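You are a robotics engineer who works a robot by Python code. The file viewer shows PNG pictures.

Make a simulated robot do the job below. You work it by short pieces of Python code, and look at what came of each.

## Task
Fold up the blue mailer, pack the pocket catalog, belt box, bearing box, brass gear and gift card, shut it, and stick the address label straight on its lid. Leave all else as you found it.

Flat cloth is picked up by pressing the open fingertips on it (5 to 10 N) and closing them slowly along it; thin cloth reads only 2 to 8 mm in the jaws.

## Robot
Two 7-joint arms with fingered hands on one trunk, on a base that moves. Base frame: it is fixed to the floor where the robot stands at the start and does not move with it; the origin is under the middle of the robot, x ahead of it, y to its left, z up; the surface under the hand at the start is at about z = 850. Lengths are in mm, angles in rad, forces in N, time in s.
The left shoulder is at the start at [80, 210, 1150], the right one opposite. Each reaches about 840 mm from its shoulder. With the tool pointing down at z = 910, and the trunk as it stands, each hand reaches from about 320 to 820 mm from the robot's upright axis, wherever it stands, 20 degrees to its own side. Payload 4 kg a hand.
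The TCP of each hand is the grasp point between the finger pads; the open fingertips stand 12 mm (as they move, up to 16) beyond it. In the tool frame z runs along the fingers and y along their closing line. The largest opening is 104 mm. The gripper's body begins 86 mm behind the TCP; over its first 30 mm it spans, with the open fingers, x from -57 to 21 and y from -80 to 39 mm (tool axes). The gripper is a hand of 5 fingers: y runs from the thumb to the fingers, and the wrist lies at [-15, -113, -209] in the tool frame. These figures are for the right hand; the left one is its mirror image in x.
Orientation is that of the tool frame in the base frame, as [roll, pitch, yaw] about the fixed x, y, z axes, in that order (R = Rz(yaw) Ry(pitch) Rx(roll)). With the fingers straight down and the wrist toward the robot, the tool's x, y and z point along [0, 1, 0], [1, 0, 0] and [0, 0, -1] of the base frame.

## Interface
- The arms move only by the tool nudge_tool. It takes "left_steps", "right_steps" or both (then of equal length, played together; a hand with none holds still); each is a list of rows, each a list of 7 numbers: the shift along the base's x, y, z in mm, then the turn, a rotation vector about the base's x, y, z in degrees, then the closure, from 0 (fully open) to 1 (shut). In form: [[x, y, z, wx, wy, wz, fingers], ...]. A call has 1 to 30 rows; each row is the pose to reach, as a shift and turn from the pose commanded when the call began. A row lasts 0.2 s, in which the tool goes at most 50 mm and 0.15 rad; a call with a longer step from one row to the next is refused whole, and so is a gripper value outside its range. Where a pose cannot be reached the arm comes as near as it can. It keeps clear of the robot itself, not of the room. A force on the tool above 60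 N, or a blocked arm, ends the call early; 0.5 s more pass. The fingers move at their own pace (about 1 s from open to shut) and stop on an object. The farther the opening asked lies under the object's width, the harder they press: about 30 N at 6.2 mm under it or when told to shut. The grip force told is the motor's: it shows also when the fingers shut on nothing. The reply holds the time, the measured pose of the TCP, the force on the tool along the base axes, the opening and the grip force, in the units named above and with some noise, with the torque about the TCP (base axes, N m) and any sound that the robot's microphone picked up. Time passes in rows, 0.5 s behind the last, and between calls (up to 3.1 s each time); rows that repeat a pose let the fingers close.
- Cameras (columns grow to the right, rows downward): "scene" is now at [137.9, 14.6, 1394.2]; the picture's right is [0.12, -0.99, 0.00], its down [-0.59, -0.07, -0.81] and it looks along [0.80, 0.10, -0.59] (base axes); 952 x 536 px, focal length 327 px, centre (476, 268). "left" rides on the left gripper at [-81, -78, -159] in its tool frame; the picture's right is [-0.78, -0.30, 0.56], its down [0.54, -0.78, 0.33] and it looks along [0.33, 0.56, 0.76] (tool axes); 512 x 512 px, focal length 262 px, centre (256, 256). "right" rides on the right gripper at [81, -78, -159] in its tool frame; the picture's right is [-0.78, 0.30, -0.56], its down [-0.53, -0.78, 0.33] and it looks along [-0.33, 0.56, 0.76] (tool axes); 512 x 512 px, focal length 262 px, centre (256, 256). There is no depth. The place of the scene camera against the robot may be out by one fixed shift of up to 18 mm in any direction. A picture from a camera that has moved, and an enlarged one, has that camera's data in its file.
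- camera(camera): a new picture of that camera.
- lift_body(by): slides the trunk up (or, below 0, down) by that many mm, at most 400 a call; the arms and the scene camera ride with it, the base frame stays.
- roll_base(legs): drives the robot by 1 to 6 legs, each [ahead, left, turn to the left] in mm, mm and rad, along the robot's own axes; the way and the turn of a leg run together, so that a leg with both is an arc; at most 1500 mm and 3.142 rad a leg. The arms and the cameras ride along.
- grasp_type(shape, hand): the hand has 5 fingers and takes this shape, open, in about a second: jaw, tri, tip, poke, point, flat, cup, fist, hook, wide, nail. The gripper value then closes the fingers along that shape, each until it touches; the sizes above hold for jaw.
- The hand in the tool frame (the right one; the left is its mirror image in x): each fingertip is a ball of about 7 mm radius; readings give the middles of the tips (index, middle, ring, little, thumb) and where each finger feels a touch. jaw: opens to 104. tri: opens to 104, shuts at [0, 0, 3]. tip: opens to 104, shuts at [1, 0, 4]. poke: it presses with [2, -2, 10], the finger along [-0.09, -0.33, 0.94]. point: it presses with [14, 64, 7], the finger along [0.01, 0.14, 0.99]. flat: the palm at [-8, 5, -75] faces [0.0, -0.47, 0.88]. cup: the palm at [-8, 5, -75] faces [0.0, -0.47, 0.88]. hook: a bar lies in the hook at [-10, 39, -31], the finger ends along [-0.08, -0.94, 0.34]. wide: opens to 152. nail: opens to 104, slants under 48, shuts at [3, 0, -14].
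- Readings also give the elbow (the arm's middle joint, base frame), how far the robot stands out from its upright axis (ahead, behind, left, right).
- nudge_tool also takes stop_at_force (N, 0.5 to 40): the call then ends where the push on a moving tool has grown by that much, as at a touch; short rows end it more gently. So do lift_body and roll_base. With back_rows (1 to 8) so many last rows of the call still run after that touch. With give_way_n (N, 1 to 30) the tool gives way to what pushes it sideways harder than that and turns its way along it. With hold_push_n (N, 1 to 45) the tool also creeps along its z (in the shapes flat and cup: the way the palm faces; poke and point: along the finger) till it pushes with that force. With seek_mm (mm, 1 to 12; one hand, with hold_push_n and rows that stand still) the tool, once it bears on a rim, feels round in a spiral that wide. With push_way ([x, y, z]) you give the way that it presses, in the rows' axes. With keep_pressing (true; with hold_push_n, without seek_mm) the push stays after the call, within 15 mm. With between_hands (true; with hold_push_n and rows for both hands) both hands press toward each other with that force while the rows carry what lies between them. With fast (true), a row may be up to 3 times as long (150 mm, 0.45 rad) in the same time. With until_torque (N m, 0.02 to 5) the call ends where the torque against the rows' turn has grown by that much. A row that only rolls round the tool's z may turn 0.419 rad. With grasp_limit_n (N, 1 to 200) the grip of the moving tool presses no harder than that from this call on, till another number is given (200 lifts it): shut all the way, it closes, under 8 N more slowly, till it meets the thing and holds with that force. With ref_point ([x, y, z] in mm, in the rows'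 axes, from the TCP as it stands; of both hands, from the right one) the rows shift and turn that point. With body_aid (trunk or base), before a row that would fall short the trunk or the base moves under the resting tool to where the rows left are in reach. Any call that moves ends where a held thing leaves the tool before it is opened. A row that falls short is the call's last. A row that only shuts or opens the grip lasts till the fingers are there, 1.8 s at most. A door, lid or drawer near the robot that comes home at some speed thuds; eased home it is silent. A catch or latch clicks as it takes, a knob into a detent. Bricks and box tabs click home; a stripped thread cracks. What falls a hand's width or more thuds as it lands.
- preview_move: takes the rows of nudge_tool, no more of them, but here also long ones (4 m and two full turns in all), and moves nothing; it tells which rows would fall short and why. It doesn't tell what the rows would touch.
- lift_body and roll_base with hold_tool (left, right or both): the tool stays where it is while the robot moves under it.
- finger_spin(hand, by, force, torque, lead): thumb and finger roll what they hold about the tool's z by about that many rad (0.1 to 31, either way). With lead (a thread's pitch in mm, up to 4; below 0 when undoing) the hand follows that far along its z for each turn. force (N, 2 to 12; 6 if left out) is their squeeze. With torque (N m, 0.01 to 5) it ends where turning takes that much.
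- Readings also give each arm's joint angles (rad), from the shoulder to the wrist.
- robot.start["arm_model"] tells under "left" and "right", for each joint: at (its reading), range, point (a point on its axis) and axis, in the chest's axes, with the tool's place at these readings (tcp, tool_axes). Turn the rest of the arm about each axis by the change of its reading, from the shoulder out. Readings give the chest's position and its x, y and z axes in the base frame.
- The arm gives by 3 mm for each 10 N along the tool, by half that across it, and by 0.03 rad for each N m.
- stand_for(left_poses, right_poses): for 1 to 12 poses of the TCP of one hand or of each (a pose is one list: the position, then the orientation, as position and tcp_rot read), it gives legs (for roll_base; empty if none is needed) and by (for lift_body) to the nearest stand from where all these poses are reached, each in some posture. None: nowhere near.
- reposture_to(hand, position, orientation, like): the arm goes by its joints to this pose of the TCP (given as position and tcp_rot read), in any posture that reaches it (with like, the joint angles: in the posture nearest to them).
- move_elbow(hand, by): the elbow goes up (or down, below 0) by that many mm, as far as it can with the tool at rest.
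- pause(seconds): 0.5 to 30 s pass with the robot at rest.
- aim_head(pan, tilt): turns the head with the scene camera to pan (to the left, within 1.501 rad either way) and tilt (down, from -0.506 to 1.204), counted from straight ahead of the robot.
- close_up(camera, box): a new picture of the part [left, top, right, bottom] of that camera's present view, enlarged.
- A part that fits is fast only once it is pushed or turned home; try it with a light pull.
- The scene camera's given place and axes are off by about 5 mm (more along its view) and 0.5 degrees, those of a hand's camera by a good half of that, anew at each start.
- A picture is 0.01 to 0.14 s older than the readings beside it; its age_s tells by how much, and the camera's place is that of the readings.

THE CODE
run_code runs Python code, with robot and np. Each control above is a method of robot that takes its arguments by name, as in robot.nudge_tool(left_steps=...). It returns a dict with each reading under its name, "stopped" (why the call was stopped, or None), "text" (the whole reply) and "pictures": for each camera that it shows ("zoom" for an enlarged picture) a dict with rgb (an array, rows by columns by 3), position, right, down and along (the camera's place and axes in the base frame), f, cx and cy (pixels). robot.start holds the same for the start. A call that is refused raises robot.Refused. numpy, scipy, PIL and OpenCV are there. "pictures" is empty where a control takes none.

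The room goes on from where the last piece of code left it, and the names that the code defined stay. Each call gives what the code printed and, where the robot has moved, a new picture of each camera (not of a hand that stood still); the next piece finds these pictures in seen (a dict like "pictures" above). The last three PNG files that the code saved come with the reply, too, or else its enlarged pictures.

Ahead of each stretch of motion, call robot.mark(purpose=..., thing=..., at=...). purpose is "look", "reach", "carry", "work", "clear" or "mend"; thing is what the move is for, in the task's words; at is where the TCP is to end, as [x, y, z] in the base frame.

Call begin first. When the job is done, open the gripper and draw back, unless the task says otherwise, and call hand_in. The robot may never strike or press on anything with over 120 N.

Request:
begin()

```text
The code runs in /workdir/runs/start0.
t: 0.0
left_position: [406.6, 318.4, 1072.6]
left_tcp_rot: [-3.141, 0.001, 1.571]
left_wrist_force: [0.9, 0.1, -0.3]
left_ft_torque: [0.0, -0.02, -0.01]
left_finger_gap: 103.9
left_grip_force: 0.1
left_shape: jaw
left_fingertips: [[-5.9, 57.6, 3.9], [11.4, 58.7, 3.6], [27.5, 59.7, 0.8], [42.7, 57.1, -19.0], [-0.1, -59.4, 2.6]]
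left_joint angles: [1.136, 1.234, -0.628, 2.053, 1.18, -2.014, 0.459]
left_elbow: [186.8, 468.7, 1033.9]
right_position: [597.7, -107.2, 1068.6]
right_tcp_rot: [-3.14, 0.001, 1.57]
right_wrist_force: [0.2, 0.8, -0.2]
right_ft_torque: [-0.02, 0.01, -0.05]
right_finger_gap: 103.5
right_grip_force: 0.0
right_shape: jaw
right_fingertips: [[6.2, 57.9, 2.6], [-11.1, 58.5, 4.5], [-28.3, 59.2, 0.3], [-42.6, 57.4, -19.7], [0.6, -58.9, 2.1]]
right_joint angles: [-0.298, 1.171, 0.129, 1.417, -0.262, -1.927, 0.035]
right_elbow: [337.8, -126.1, 1014.9]
trunk travel left (down, up): [-525.0, 315.0]
robot x, y, heading: [-1.1, 2.0, -0.001]
stands out: [674.0, 270.0, 543.0, 289.0]
chest position: [4.2, 1.4, 1149.9]
chest axes: [[1.0, 0.0, -0.0027], [0.0, 1.0, -0.0011], [0.0027, 0.0011, 1.0]]
head pan, tilt: [0.124, 0.628]
at 0 s; pictures: scene, right, left
```

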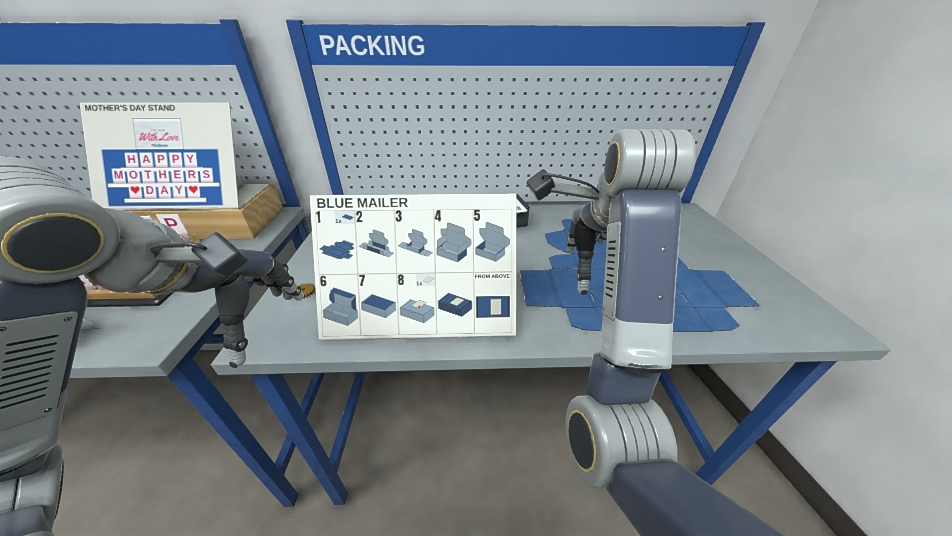

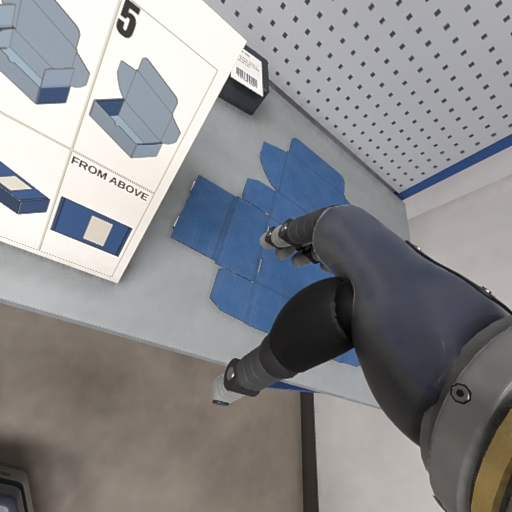

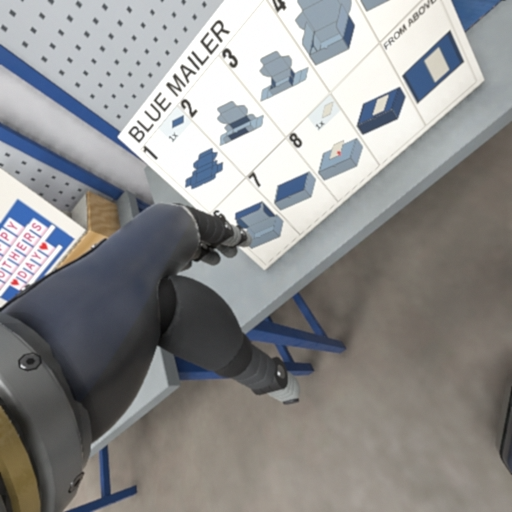

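```python
from PIL import Image
import json
print(robot.start.keys())
print(json.dumps(robot.start['arm_model']))
def save(p,name):
    Image.fromarray(p['rgb']).save(name)
r=robot.close_up(camera='scene',box=[305,190,415,275]); print(r['text']); save(r['pictures']['zoom'],'a.png')
print({k:v for k,v in r['pictures']['zoom'].items() if k!='rgb'}, r['pictures']['zoom']['rgb'].shape)
r=robot.close_up(camera='scene',box=[415,190,525,275]); save(r['pictures']['zoom'],'b.png')
r=robot.close_up(camera='scene',box=[310,265,525,345]); save(r['pictures']['zoom'],'c.png')
```

```text
dict_keys(['stopped', 'text', 't', 'left_position', 'left_tcp_rot', 'left_wrist_force', 'left_ft_torque', 'left_finger_gap', 'left_grip_force', 'left_shape', 'left_fingertips', 'left_joint angles', 'left_elbow', 'right_position', 'right_tcp_rot', 'right_wrist_force', 'right_ft_torque', 'right_finger_gap', 'right_grip_force', 'right_shape', 'right_fingertips', 'right_joint angles', 'right_elbow', 'trunk travel left (down, up)', 'robot x, y, heading', 'stands out', 'chest position', 'chest axes', 'head pan, tilt', 'pictures', 'arm_model'])
{"left": {"at": [1.13551, 1.2336, -0.62779, 2.05233, 1.17914, -2.01341, 0.45902], "range": [[-1.8675, 1.8675], [-1.15192, 2.16421], [-2.56563, 2.56563], [0.03491, 2.56563], [-2.86234, 2.86234], [-2.00713, 2.00713], [-3.00197, 3.00197]], "point": [[76.7, 208.6, 70.5], [76.9, 208.7, 0.5], [112.8, 285.7, -29.1], [183.7, 465.6, -113.4], [207.7, 412.0, -34.9], [286.3, 330.1, 134.5], [328.7, 330.1, 78.8]], "axis": [[-0.0027, -0.0011, 1.0], [0.9067, -0.4217, 0.002], [-0.3988, -0.856, 0.3289], [0.6534, -0.5169, -0.5531], [-0.3856, 0.4015, -0.8307], [-0.3527, -0.8961, -0.2694], [-0.6052, -0.0011, 0.7961]], "slides": [false, false, false, false, false, false, false], "tcp": [400.7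, 315.3, -74.2], "tool_axes": [[0.0, 1.0, 0.0013], [1.0, 0.0, 0.0043], [0.0043, 0.0013, -1.0]]}, "right": {"at": [-0.29863, 1.17199, 0.12898, 1.41633, -0.26128, -1.92737, 0.03403], "range": [[-1.8675, 1.8675], [-1.15192, 2.16421], [-2.56563, 2.56563], [0.03491, 2.56563], [-2.86234, 2.86234], [-2.00713, 2.00713], [-3.00197, 3.00197]], "point": [[76.7, -211.4, 70.1], [76.9, -211.3, 0.1], [156.3, -186.9, -34.6], [333.4, -129.6, -133.9], [368.5, -132.0, -42.4], [477.5, -125.7, 129.9], [519.8, -125.6, 74.2]], "axis": [[0.0027, 0.0011, -1.0], [0.2941, -0.9558, -0.0003], [0.8818, 0.2715, -0.3857], [0.2443, -0.9624, -0.1189], [0.5342, 0.0312, 0.8448], [0.027, -0.9994, 0.0199], [0.6053, 0.0005, -0.796]], "slides": [false, false, false, false, false, false, false], "tcp": [591.8, -110.5, -78.8], "tool_axes": [[0.0002, 1.0, 0.0008], [1.0, -0.0002, 0.0043], [0.0043, 0.0008, -1.0]]}}
6.31 times; it has an f, cx and cy of its own
{'position': array([ 137.9,   14.6, 1394.2]), 'right': array([ 1.237e-01, -9.923e-01,  8.000e-04]), 'down': array([-0.5853, -0.0736, -0.8075]), 'along': array([ 0.8014,  0.0994, -0.5899]), 'f': 2063.5, 'cx': 1207.5, 'cy': 491.9, 'age_s': 0.022} (536, 952, 3)
at 0 s; pictures: a.png, b.png, c.png
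```

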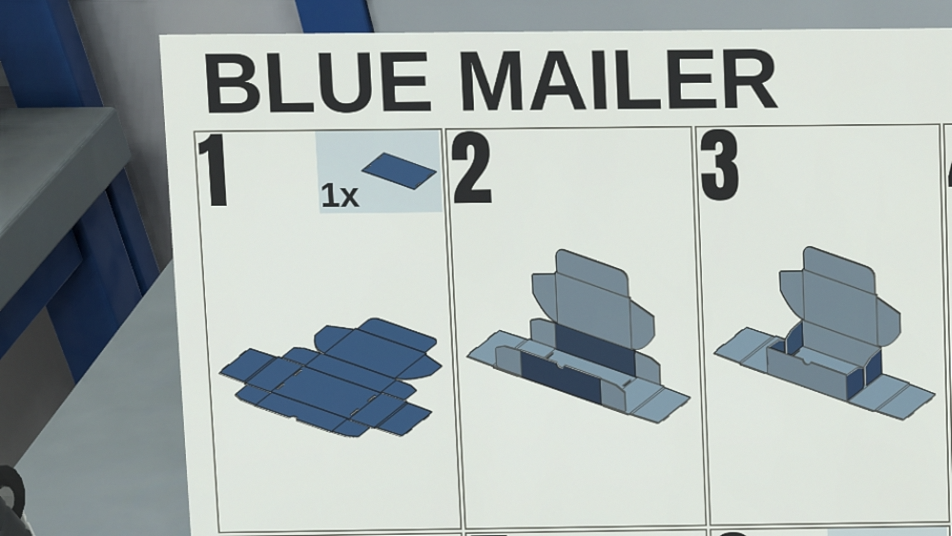

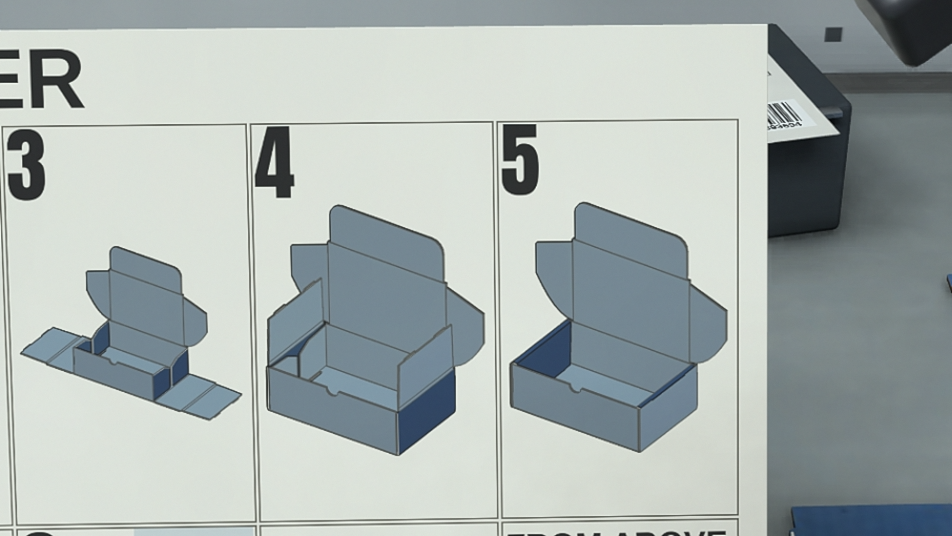

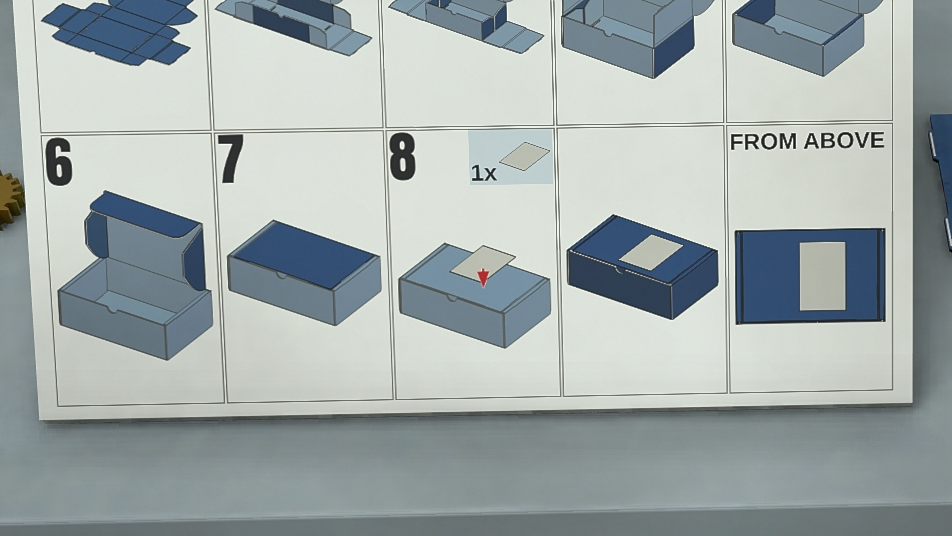

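```python
def zoom(cam,box,name):
    r=robot.close_up(camera=cam,box=box); p=r['pictures']['zoom']; save(p,name); return p
zoom('scene',[500,190,780,345],'a.png')
zoom('right',[160,120,400,360],'b.png')
zoom('scene',[200,230,340,330],'c.png')
```

```text
at 0 s; pictures: a.png, b.png, c.png
```

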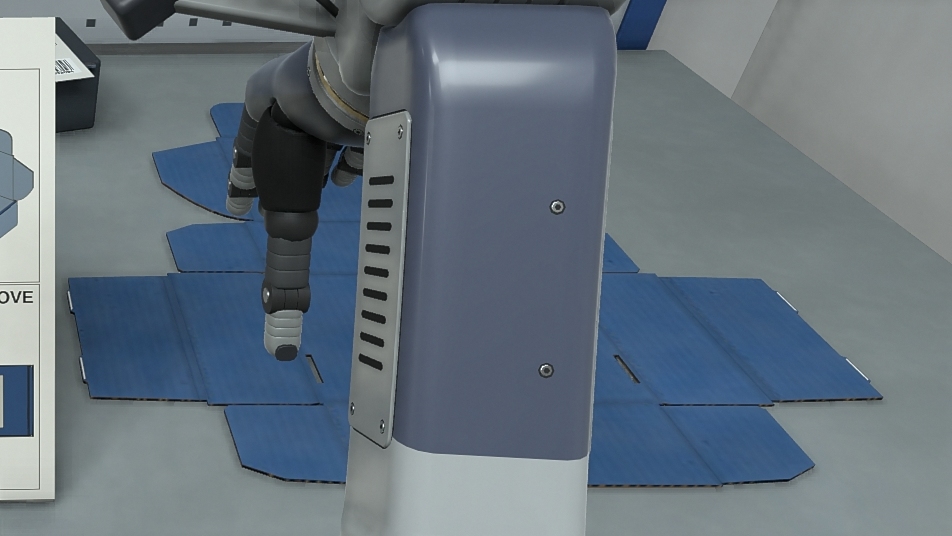

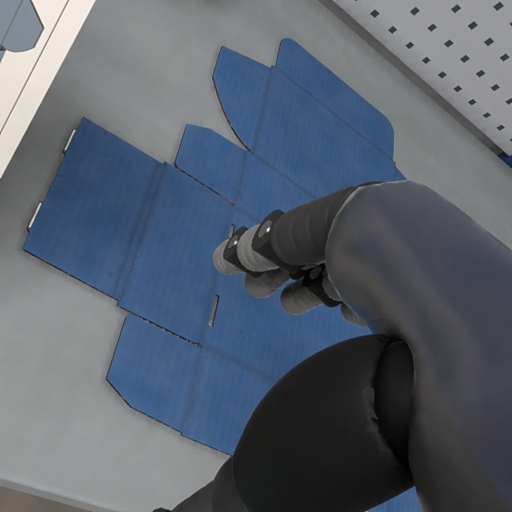

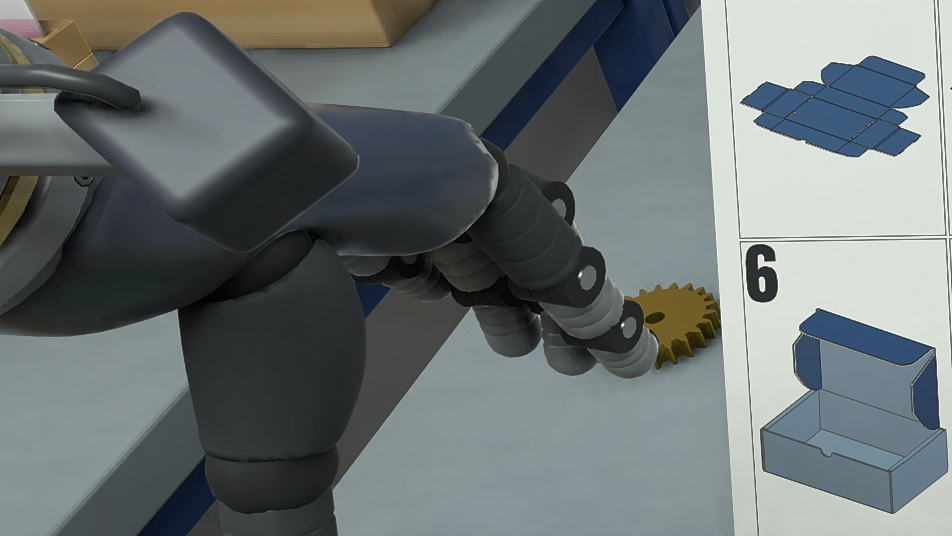

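```python
def big(cam,box,name,s=2):
    r=robot.close_up(camera=cam,box=box); p=r['pictures']['zoom']
    im=Image.fromarray(p['rgb']); im=im.resize((im.width*s,im.height*s),Image.LANCZOS); im.save(name); return p
big('scene',[315,220,395,265],'a.png')
big('scene',[395,215,475,265],'b.png')
big('scene',[318,280,398,328],'c.png')
```

```text
at 0 s; pictures: a.png, b.png, c.png
```

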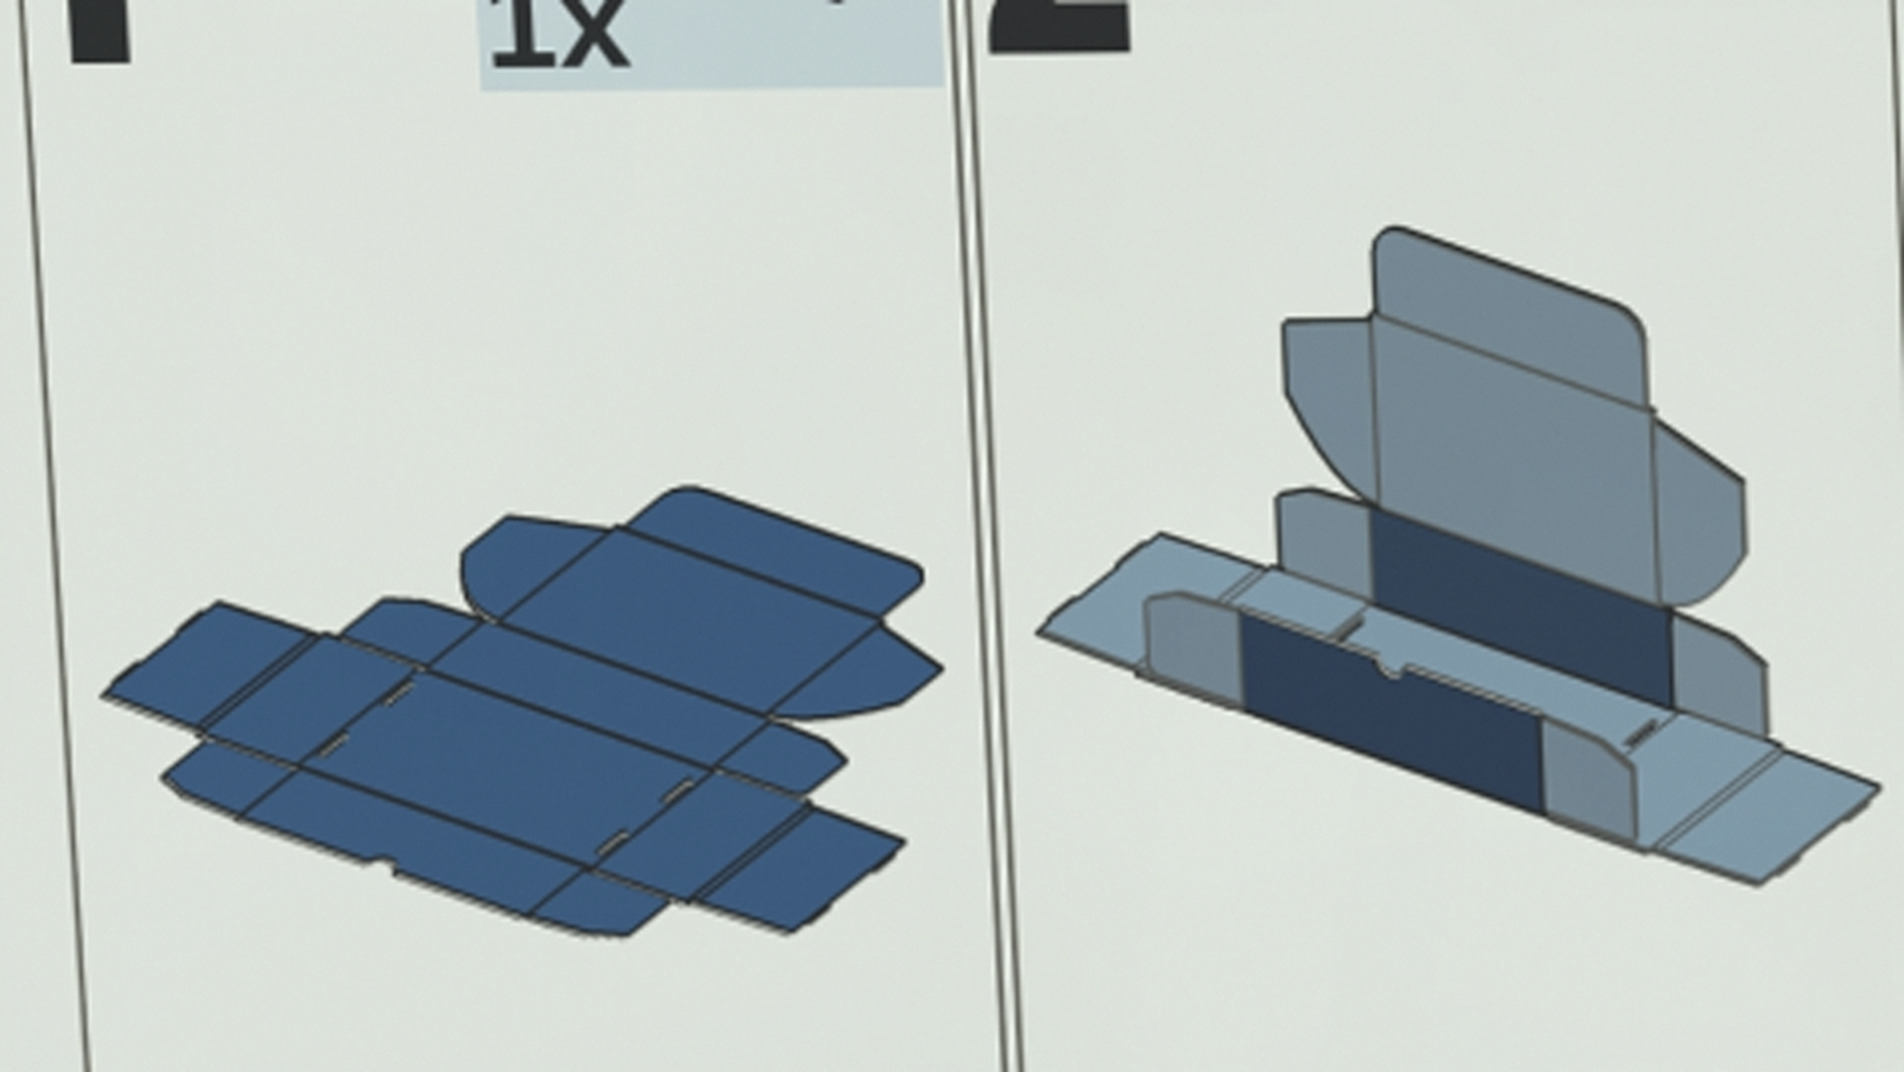

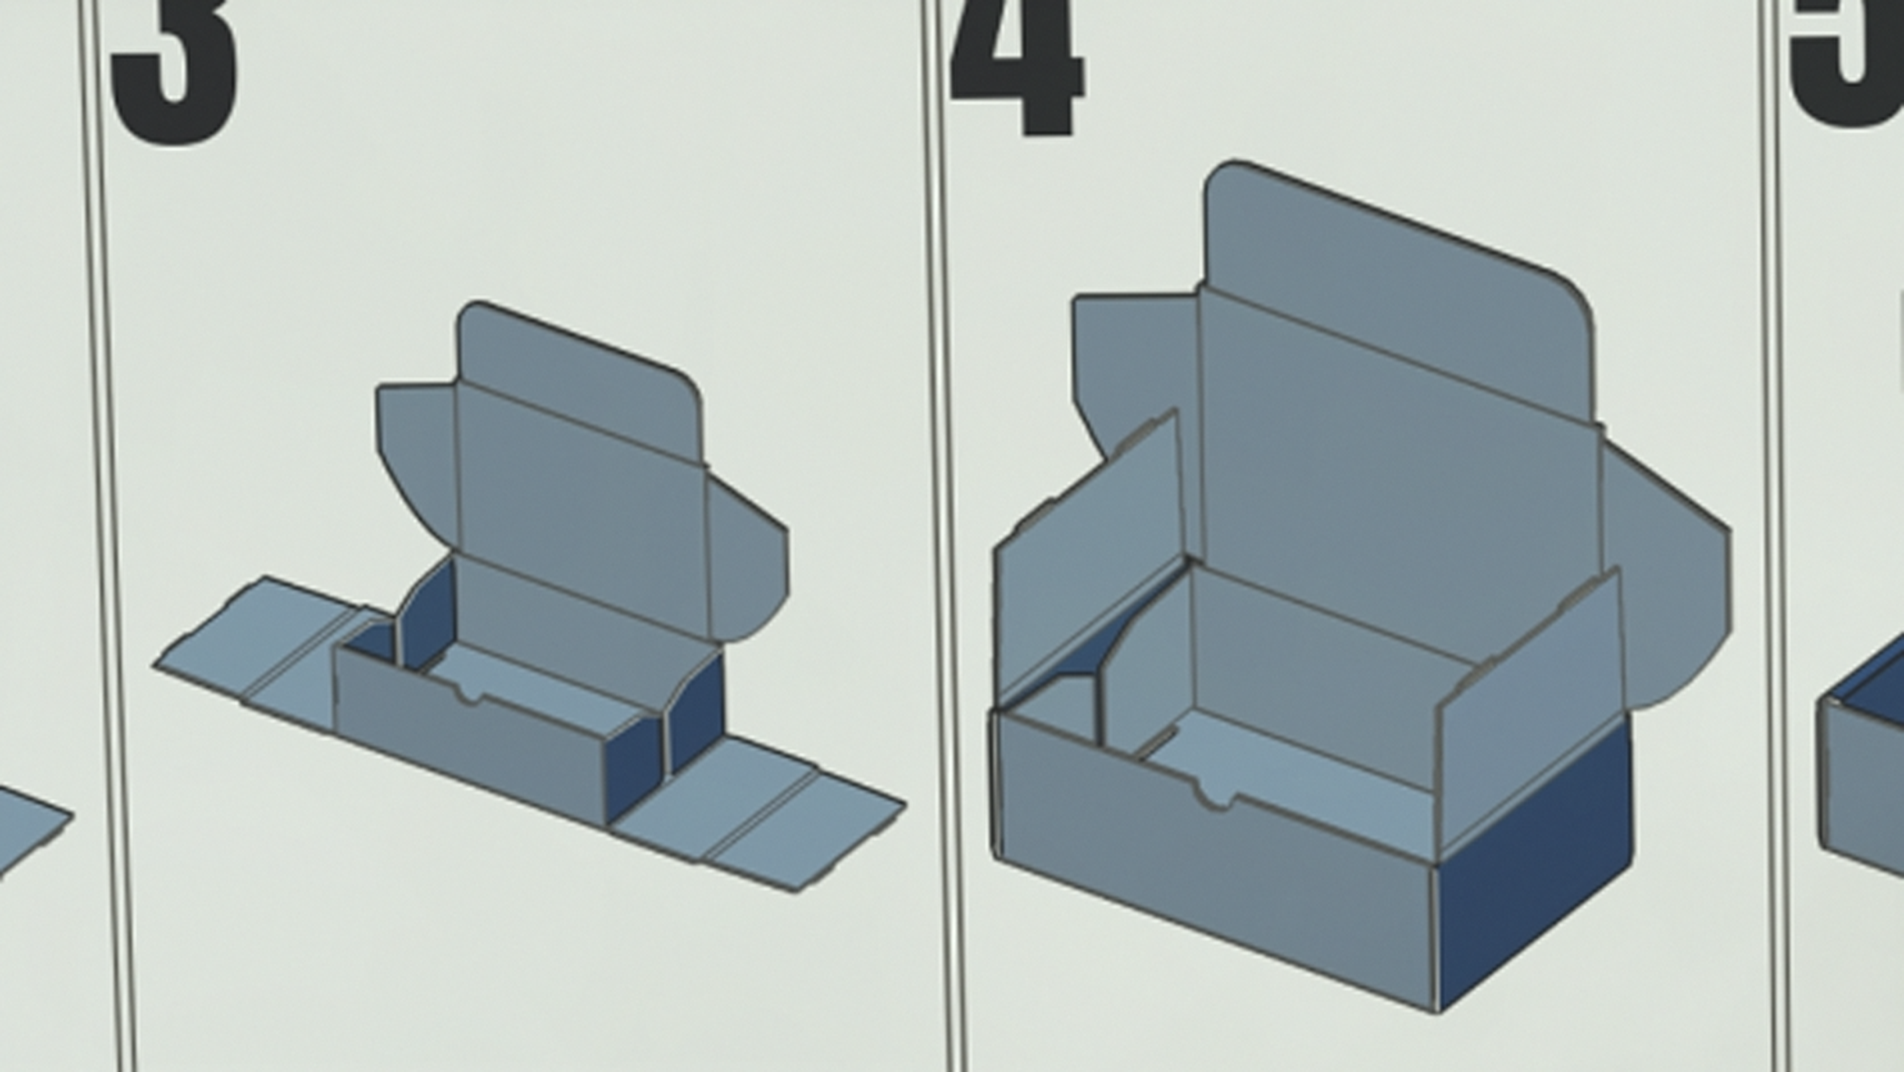

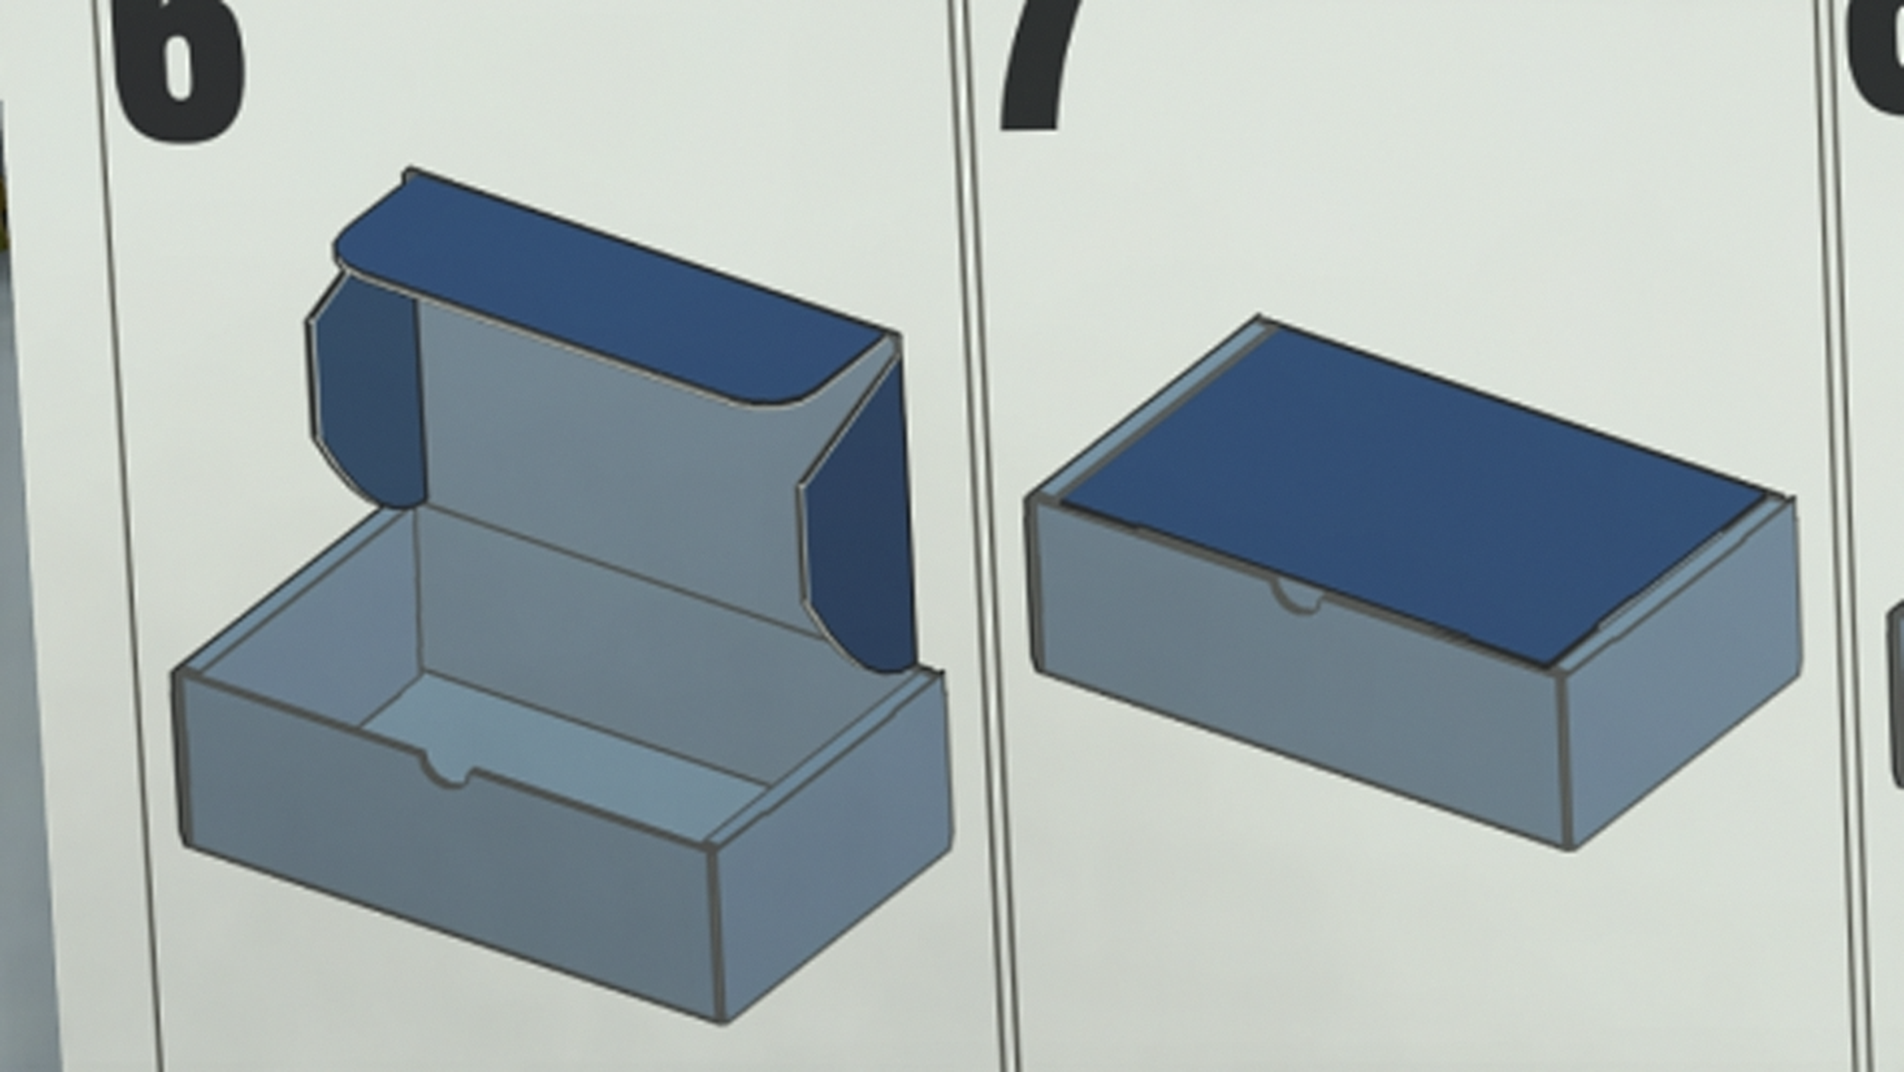

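```python
from scipy.spatial.transform import Rotation as Rot
np.set_printoptions(precision=1,suppress=True,linewidth=160)
def ray(p,u,v):
    d=np.array(p['along'])+np.array(p['right'])*(u-p['cx'])/p['f']+np.array(p['down'])*(v-p['cy'])/p['f']
    return np.array(p['position'],float),d/np.linalg.norm(d)
def hit(p,u,v,z=850):
    o,d=ray(p,u,v); return o+d*(z-o[2])/d[2]
def proj(p,X):
    X=np.array(X,float)-np.array(p['position']); z=X@np.array(p['along'])
    return np.array([p['cx']+p['f']*(X@np.array(p['right']))/z,p['cy']+p['f']*(X@np.array(p['down']))/z]).T
def tri(*obs):
    A=np.zeros((3,3));b=np.zeros(3)
    for p,u,v in obs:
        o,d=ray(p,u,v);M=np.eye(3)-np.outer(d,d);A+=M;b+=M@o
    X=np.linalg.solve(A,b)
    res=[np.linalg.norm((np.eye(3)-np.outer(ray(p,u,v)[1],ray(p,u,v)[1]))@(X-ray(p,u,v)[0])) for p,u,v in obs]
    return X,np.array(res)
S0=robot.start['pictures']['scene'];R0=robot.start['pictures']['right'];L0=robot.start['pictures']['left']
for n,(u,v) in dict(tfl=(212,366),tfr=(888,351),tbr=(695,203),mlf=(526,306),mlb=(520,270),mrf=(759,306),mrb=(724,270),mfl=(580,330),mfr=(728,331),cardbl=(319,339),cardbr=(516,335),gear=(305,292),lab=(526,226)).items():
    print(n,hit(S0,u,v))
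print('card top R',tri((S0,515.5,194),(R0,245,42)))
print('card bot R',tri((S0,516,335),(R0,118,283)))
print('card top L',tri((S0,310,195.5),(L0,119,135)))
print('card bot L',tri((S0,319,339),(L0,265,269)))
print('mlb',tri((S0,520,271),(R0,199,175.5)))
print('mlf',tri((S0,526.5,306),(R0,171,236)))
```

```text
tfl [482.  588.6 850. ]
tfr [ 692.4 -786.7  850. ]
tbr [1407.2 -683.4  850. ]
mlf [736.8 -33.8 850. ]
mlb [883.2 -17.  850. ]
mrf [ 807.5 -596.9  850. ]
mrb [ 954.4 -583.6  850. ]
mfl [ 672.7 -153.9  850. ]
mfr [ 710.8 -481.6  850. ]
cardbl [575.1 412.4 850. ]
cardbr [640. -12. 850.]
gear [719.2 527.8 850. ]
lab [1140.3  -33.3  850. ]
card top R (array([ 863.1,   11.6, 1080.3]), array([2.4, 2.4]))
card bot R (array([626.9, -16.6, 863.4]), array([5.2, 5.2]))
card top L (array([ 694.5,  408.9, 1126.9]), array([4.4, 4.4]))
card bot L (array([539.1, 377.5, 897.3]), array([1.7, 1.7]))
mlb (array([867.1, -22.7, 857.1]), array([6.2, 6.2]))
mlf (array([730.2, -39.8, 855.8]), array([5.4, 5.4]))
at 0 s; pictures: none, as the robot has not moved
```

```python
from PIL import ImageDraw
def Rm(rpy): return Rot.from_euler('xyz',rpy).as_matrix()
def tips(r,h):
    return np.array(r[h+'_position'])+np.array(r[h+'_fingertips'])@Rm(r[h+'_tcp_rot']).T
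def mark_pts(p,pts,name,rad=None,s=1):
    im=Image.fromarray(p['rgb']).resize((p['rgb'].shape[1]*s,p['rgb'].shape[0]*s),Image.LANCZOS); d=ImageDraw.Draw(im)
    for X in pts:
        u,v=proj(p,X)*s; z=(np.array(X)-p['position'])@p['along']; q=(rad*p['f']/z*s) if rad else 3
        d.ellipse([u-q,v-q,u+q,v+q],outline=(255,0,0))
    im.save(name)
st=robot.start
p=zoom('scene',[540,220,640,300],'a.png'); mark_pts(p,tips(st,'right'),'a.png',7)
p=zoom('scene',[200,270,330,375],'b.png'); mark_pts(p,tips(st,'left'),'b.png',7)
mark_pts(R0,tips(st,'right'),'c.png',7,2)
print(tri((R0,118,283),(L0,484,82)), tri((S0,516,335),(L0,484,82)))
for k in (S0,R0,L0): print({a:b for a,b in k.items() if a!='rgb'})
```

```text
(array([629.3, -21.5, 853.5]), array([0.3, 0.3])) (array([618.2, -10.7, 870.8]), array([1.9, 1.9]))
{'position': array([ 137.9,   14.6, 1394.2]), 'right': array([ 0.1, -1. ,  0. ]), 'down': array([-0.6, -0.1, -0.8]), 'along': array([ 0.8,  0.1, -0.6]), 'f': 327.2, 'cx': 476.0, 'cy': 268.0, 'age_s': 0.022}
{'position': array([ 520.2,  -27.6, 1227.9]), 'right': array([ 0.3, -0.8,  0.6]), 'down': array([-0.8, -0.5, -0.3]), 'along': array([ 0.6, -0.3, -0.8]), 'f': 261.8, 'cx': 256.0, 'cy': 256.0, 'age_s': 0.023}
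{'position': array([ 328.5,  237.6, 1232.5]), 'right': array([-0.3, -0.8, -0.6]), 'down': array([-0.8,  0.5, -0.3]), 'along': array([ 0.6,  0.3, -0.8]), 'f': 261.8, 'cx': 256.0, 'cy': 256.0, 'age_s': 0.046}
at 0 s; pictures: a.png, b.png, c.png
```

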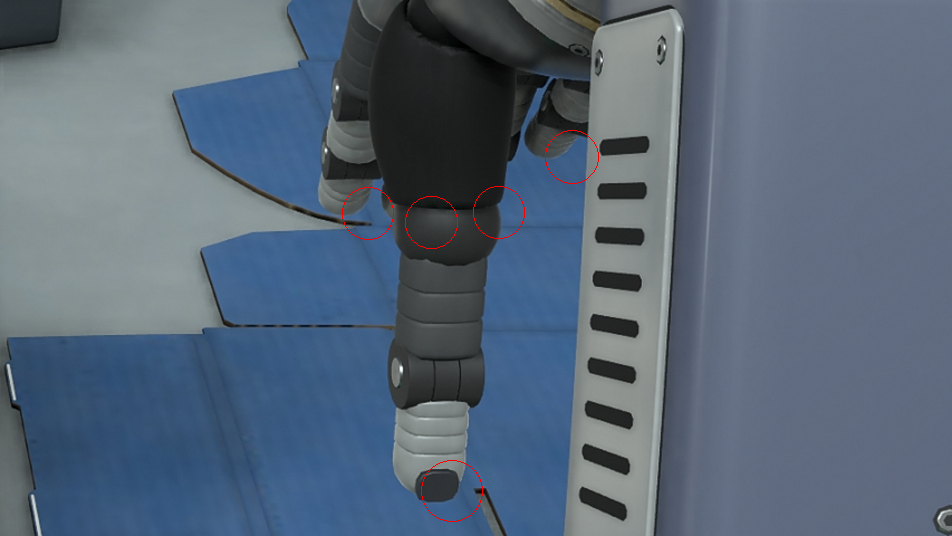

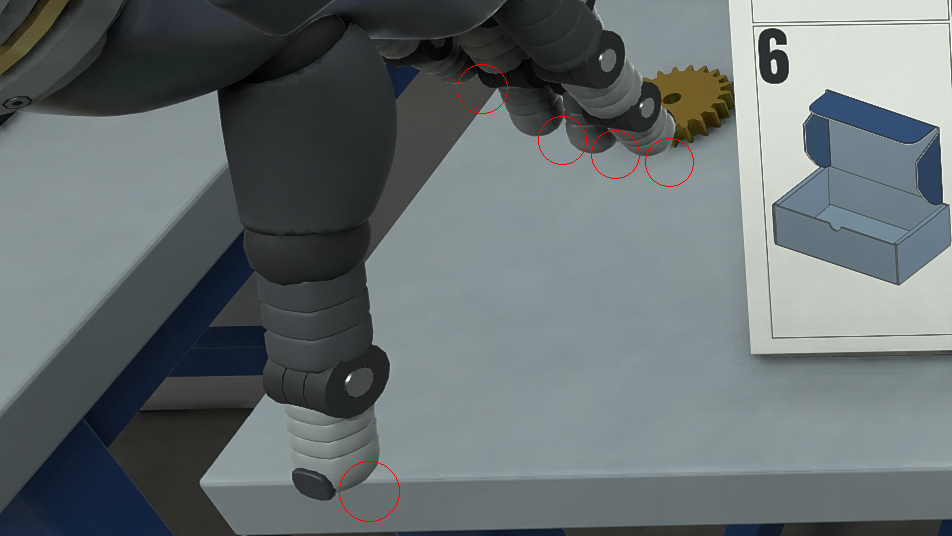

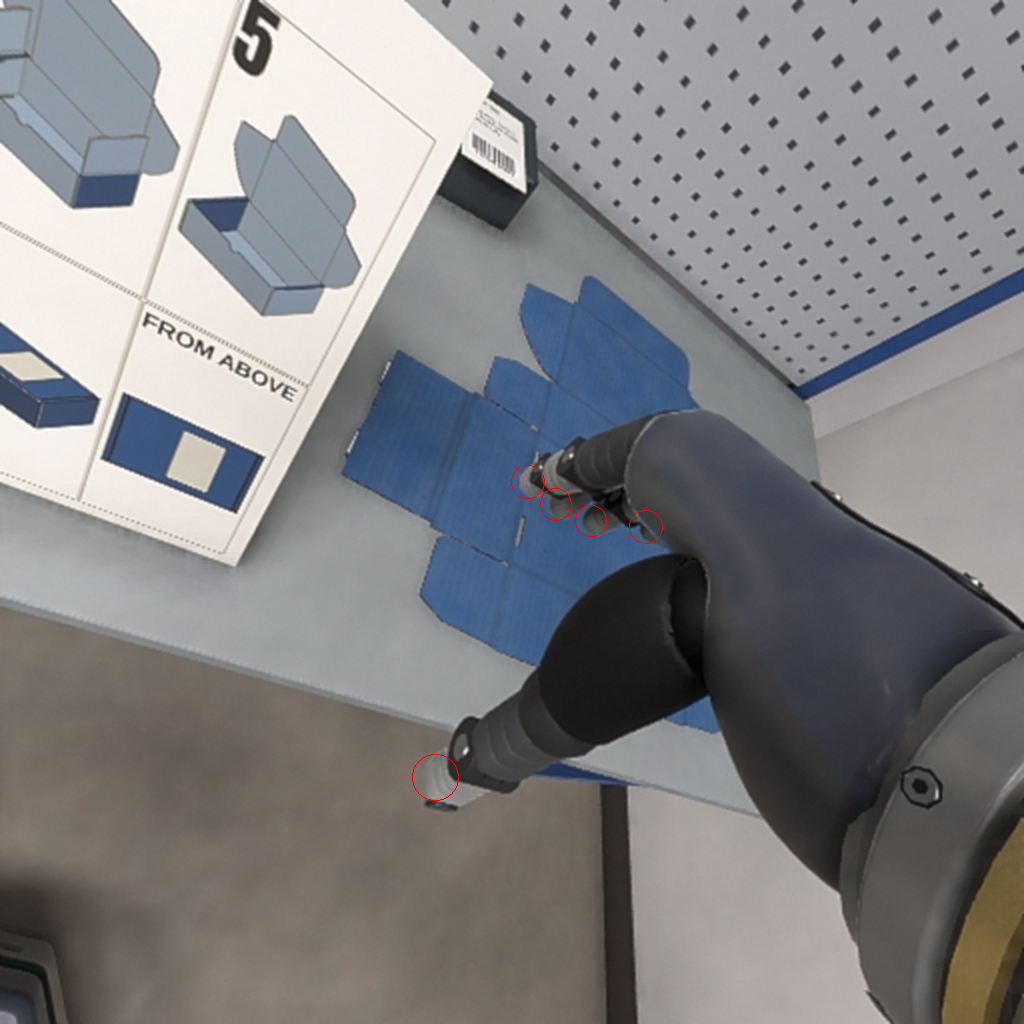

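```python
from scipy.optimize import least_squares
pa=zoom('scene',[540,220,640,300],'x.png'); pb=zoom('scene',[200,270,330,375],'x.png')
tR=tips(st,'right');tL=tips(st,'left')
CAL=[(pa,tR[0],(343,188)),(pa,tR[3],(550,132)),(pa,tR[4],(430,465)),(pb,tL[4],(337,463)),(pb,tL[0],(647,130)),(pb,tL[1],(590,127)),(pb,tL[2],(535,110))]
z1=zoom('left',[440,40,512,112],'a.png'); z2=zoom('right',[80,240,152,312],'b.png'); z3=zoom('scene',[490,290,560,345],'c.png')
```

```text
at 0 s; pictures: a.png, b.png, c.png
```

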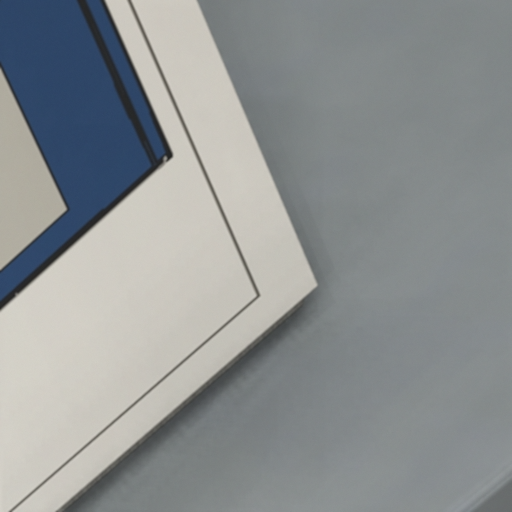

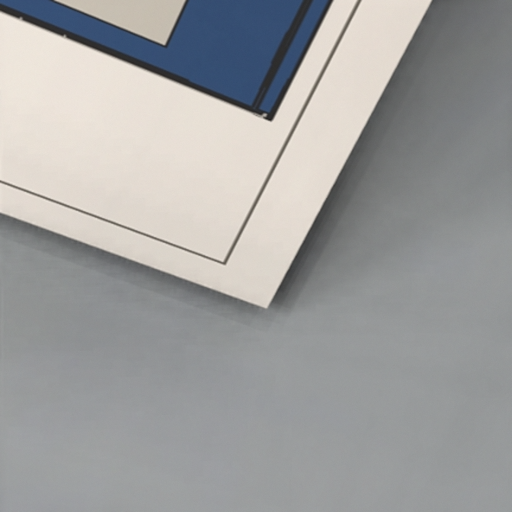

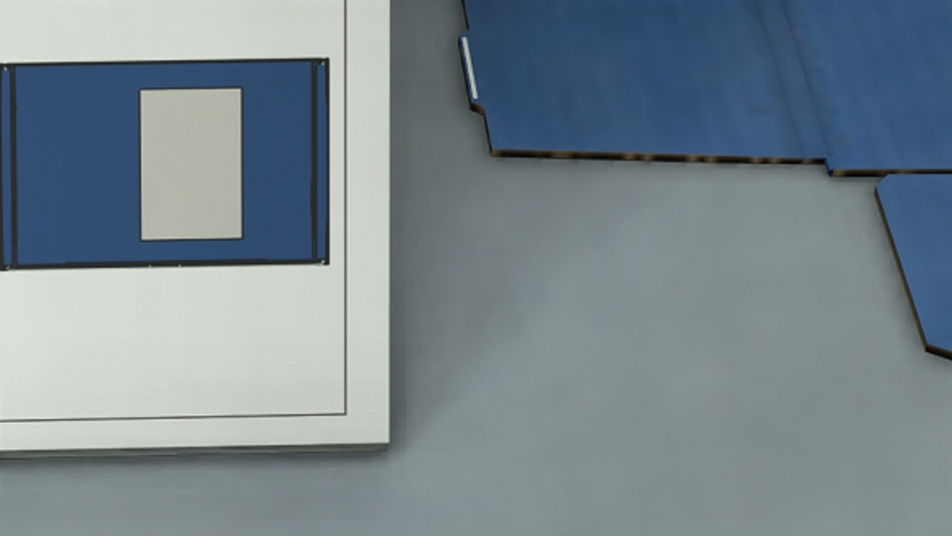

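```python
Xc,res=tri((z1,317,286),(z2,268,308));print(Xc,res)
Xd,res=tri((z1,259,295),(z2,225,263));print(Xd,res)
Xe,res=tri((z1,171,156),(z2,271,120));print(Xe,res)
CAL+= [(z3,Xc,(389,443)),(z3,Xd,(346,414)),(z3,Xe,(329,264))]
def corr(p,x):
    q=dict(p); B=np.array([p['right'],p['down'],p['along']]).T
    B2=B@Rot.from_rotvec(x[3:6]).as_matrix()
    q['right'],q['down'],q['along']=B2.T; q['position']=np.array(p['position'])+x[:3]; return q
def f(x):
    r=[]
    for p,X,uv in CAL:
        q=corr(p,x); z=(X-q['position'])@q['along']
        r+=list((proj(q,X)-uv)*z/p['f']/1.2)
    return np.array(r+list(x[:3]/10)+list(x[3:]/0.008))
sol=least_squares(f,np.zeros(6));XS=sol.x;print(XS[:3],np.degrees(XS[3:])*10,f(XS))
S=corr(S0,XS)
print('card top R',tri((S,515.5,194),(R0,246,41)))
print('card top L',tri((S,310,195.5),(L0,119,135)))
print('card bot L',tri((S,319,339),(L0,265,269)), hit(L0,265,269,853))
for n,(u,v) in dict(tfl=(212,366),tfr=(888,351),tbr=(695,203),mlf=(526,306),mlb=(520,270),mrf=(759,306),mrb=(724,270),mfl=(580,330),mfr=(728,331),cardbl=(319,339),cardbr=(516,335),gear=(305,292),lab=(526,226)).items():
    print(n,hit(S,u,v,852))
```

```text
[628.  -21.2 857.3] [0.6 0.6]
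[629.7 -11.1 863.4] [0.6 0.6]
[646.1  -4.8 892.6] [0.7 0.7]
[-5.6 -0.1 -9.2] [ 4.3  6.6 -2.9] [ 0.2  1.4 -0.7  1.2 -0.5 -0.2 -0.4 -1.  -0.8  1.1 -0.3 -0.2 -0.   0.5  0.9 -0.8  0.8 -0.9  0.9 -1.  -0.6 -0.  -0.9  0.9  1.4 -0.6]
card top R (array([ 807.1,    4.8, 1102.9]), array([0.5, 0.5]))
card top L (array([ 693.3,  405.3, 1123.1]), array([0.7, 0.7]))
card bot L (array([569.5, 396.6, 850.9]), array([0.8, 0.8])) [568.9 395.4 853. ]
tfl [475.9 566.5 852. ]
tfr [ 688.1 -798.2  852. ]
tbr [1418.5 -706.2  852. ]
mlf [729.6 -42.5 852. ]
mlb [876.1 -26.9 852. ]
mrf [ 803.8 -607.5  852. ]
mrb [ 952.7 -596.5  852. ]
mfl [ 666.  -161.2  852. ]
mfr [ 705.4 -489.5  852. ]
cardbl [567.6 396.  852. ]
cardbr [632.8 -20.3 852. ]
gear [709.5 508.2 852. ]
lab [1135.6  -45.   852. ]
at 0 s; pictures: none, as the robot has not moved
```

```python
LAST=robot.start
def brief(r,hs=('left','right')):
    global LAST
    LAST=r
    print('t',r['t'],'stopped:',r['stopped'], {k:r[k] for k in r if 'sound' in k or 'heard' in k})
    for h in hs:
        print(h,np.array(r[h+'_position']),np.round(r[h+'_tcp_rot'],3).tolist(),'F',r[h+'_wrist_force'],'gap',r[h+'_finger_gap'],'grip',r[h+'_grip_force'],'elb',r[h+'_elbow'])
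robot.mark(purpose='reach',thing='blue mailer',at=[420,-300,1070])
n=7
rows=[[-178*s,-193*s,0,0,0,0,0] for s in (0.5-0.5*np.cos(np.linspace(0,np.pi,n+2)[1:]))]
r=robot.nudge_tool(right_steps=rows); brief(r)
r=robot.lift_body(by=170); brief(r)
th=0.128
goal=np.array([840-520*np.cos(th),-318-520*np.sin(th)])
# an arc with turn th: chord is turned by th/2
c,s=np.cos(th/2),np.sin(th/2)
leg=[c*goal[0]+s*goal[1],-s*goal[0]+c*goal[1],th]
print(goal,leg)
robot.mark(purpose='reach',thing='blue mailer',at=[780,-630,1240])
r=robot.roll_base(legs=[leg]); brief(r); print(r['text'])
```

```text
Traceback (most recent call last):
  File "code8", line 11, in <module>
    r=robot.nudge_tool(right_steps=rows); brief(r)
Refused: row 4 steps farther than a row can; nothing moved
at 0 s; pictures: scene
```

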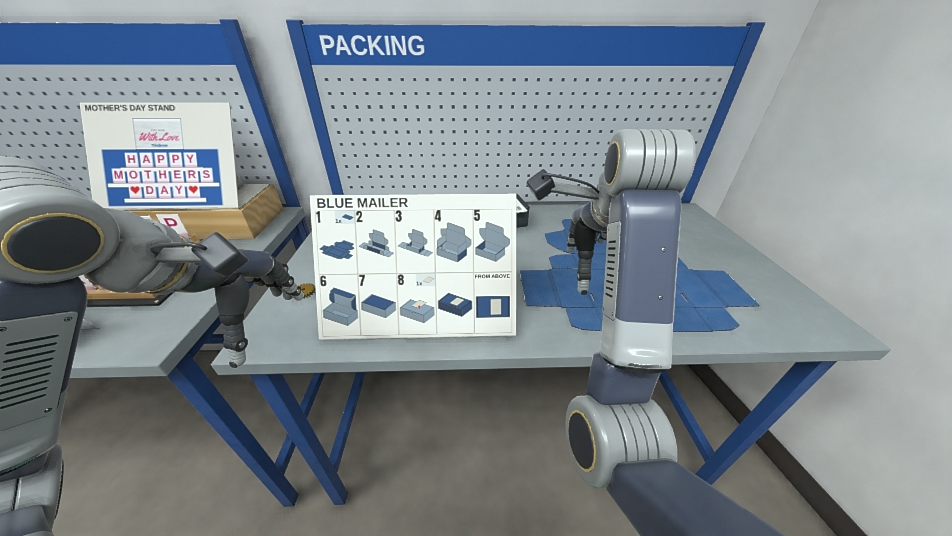

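```python
n=8
rows=[[-178*s,-193*s,0,0,0,0,0] for s in (0.5-0.5*np.cos(np.linspace(0,np.pi,n+2)[1:]))]
r=robot.nudge_tool(right_steps=rows); brief(r)
r=robot.lift_body(by=170); brief(r)
th=0.128
goal=np.array([840-520*np.cos(th),-318-520*np.sin(th)])
c,s=np.cos(th/2),np.sin(th/2)
leg=[c*goal[0]+s*goal[1],-s*goal[0]+c*goal[1],th]
print(goal,leg)
robot.mark(purpose='reach',thing='blue mailer',at=[780,-630,1240])
r=robot.roll_base(legs=[leg]); brief(r); print(r['text'])
```

```text
t 2.3 stopped: None {}
left [ 407.   318.3 1072.8] [-3.141, 0.001, 1.571] F [0.3, -1.3, -1.1] gap 103.9 grip 0.0 elb [186.1, 468.1, 1035.5]
right [ 419.8 -302.1 1067.9] [3.139, 0.001, 1.569] F [0.3, -0.7, 0.1] gap 103.7 grip 0.0 elb [335.2, -51.1, 1136.6]
t 5.0 stopped: None {}
left [ 406.6  317.1 1241.8] [-3.139, 0.001, 1.571] F [-0.1, -0.2, 0.4] gap 103.9 grip 0.1 elb [186.9, 466.8, 1204.6]
right [ 419.4 -301.3 1239.8] [3.14, 0.001, 1.569] F [-0.9, -0.8, -0.1] gap 103.7 grip 0.1 elb [336.6, -55.8, 1308.6]
[ 324.3 -384.4] [np.float64(299.0067544525353), np.float64(-404.3295511289837), 0.128]
t 8.5 stopped: None {}
left [ 695.9  -31.5 1242.5] [-3.138, 0.002, 1.685] F [0.3, -0.7, 0.3] gap 103.9 grip 0.0 elb [460.2, 92.6, 1204.9]
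right [ 778.5 -645.3 1238.5] [3.141, 0.001, 1.687] F [-0.4, 0.5, -0.9] gap 103.7 grip 0.0 elb [669.4, -407.9, 1311.5]
t: 8.5
left_position: [695.9, -31.5, 1242.5]
left_tcp_rot: [-3.138, 0.002, 1.685]
left_wrist_force: [0.3, -0.7, 0.3]
left_ft_torque: [-0.01, -0.01, 0.02]
left_finger_gap: 103.9
left_grip_force: 0.0
left_shape: jaw
left_fingertips: [[-5.9, 57.6, 3.9], [11.4, 58.7, 3.6], [27.5, 59.7, 0.8], [42.7, 57.1, -19.0], [-0.1, -59.4, 2.6]]
left_joint angles: [1.131, 1.237, -0.625, 2.047, 1.18, -2.016, 0.459]
left_elbow: [460.2, 92.6, 1204.9]
right_position: [778.5, -645.3, 1238.5]
right_tcp_rot: [3.141, 0.001, 1.687]
right_wrist_force: [-0.4, 0.5, -0.9]
right_ft_torque: [-0.01, 0.0, -0.03]
right_finger_gap: 103.7
right_grip_force: 0.0
right_shape: jaw
right_fingertips: [[6.2, 57.9, 2.6], [-11.1, 58.5, 4.5], [-28.3, 59.2, 0.3], [-42.6, 57.4, -19.7], [0.6, -58.9, 2.1]]
right_joint angles: [-0.49, 1.58, 0.998, 2.04, -1.14, -1.995, -1.292]
right_elbow: [669.4, -407.9, 1311.5]
trunk travel left (down, up): [-693.0, 147.0]
robot x, y, heading: [325.3, -387.8, 0.113]
stands out: [497.0, 270.0, 542.0, 365.0]
chest position: [331.5, -392.4, 1318.6]
chest axes: [[0.9933, 0.1157, -0.0029], [-0.1157, 0.9933, -0.0003], [0.0029, 0.0007, 1.0]]
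head pan, tilt: [0.124, 0.628]
at 9 s; pictures: scene, right, left
```

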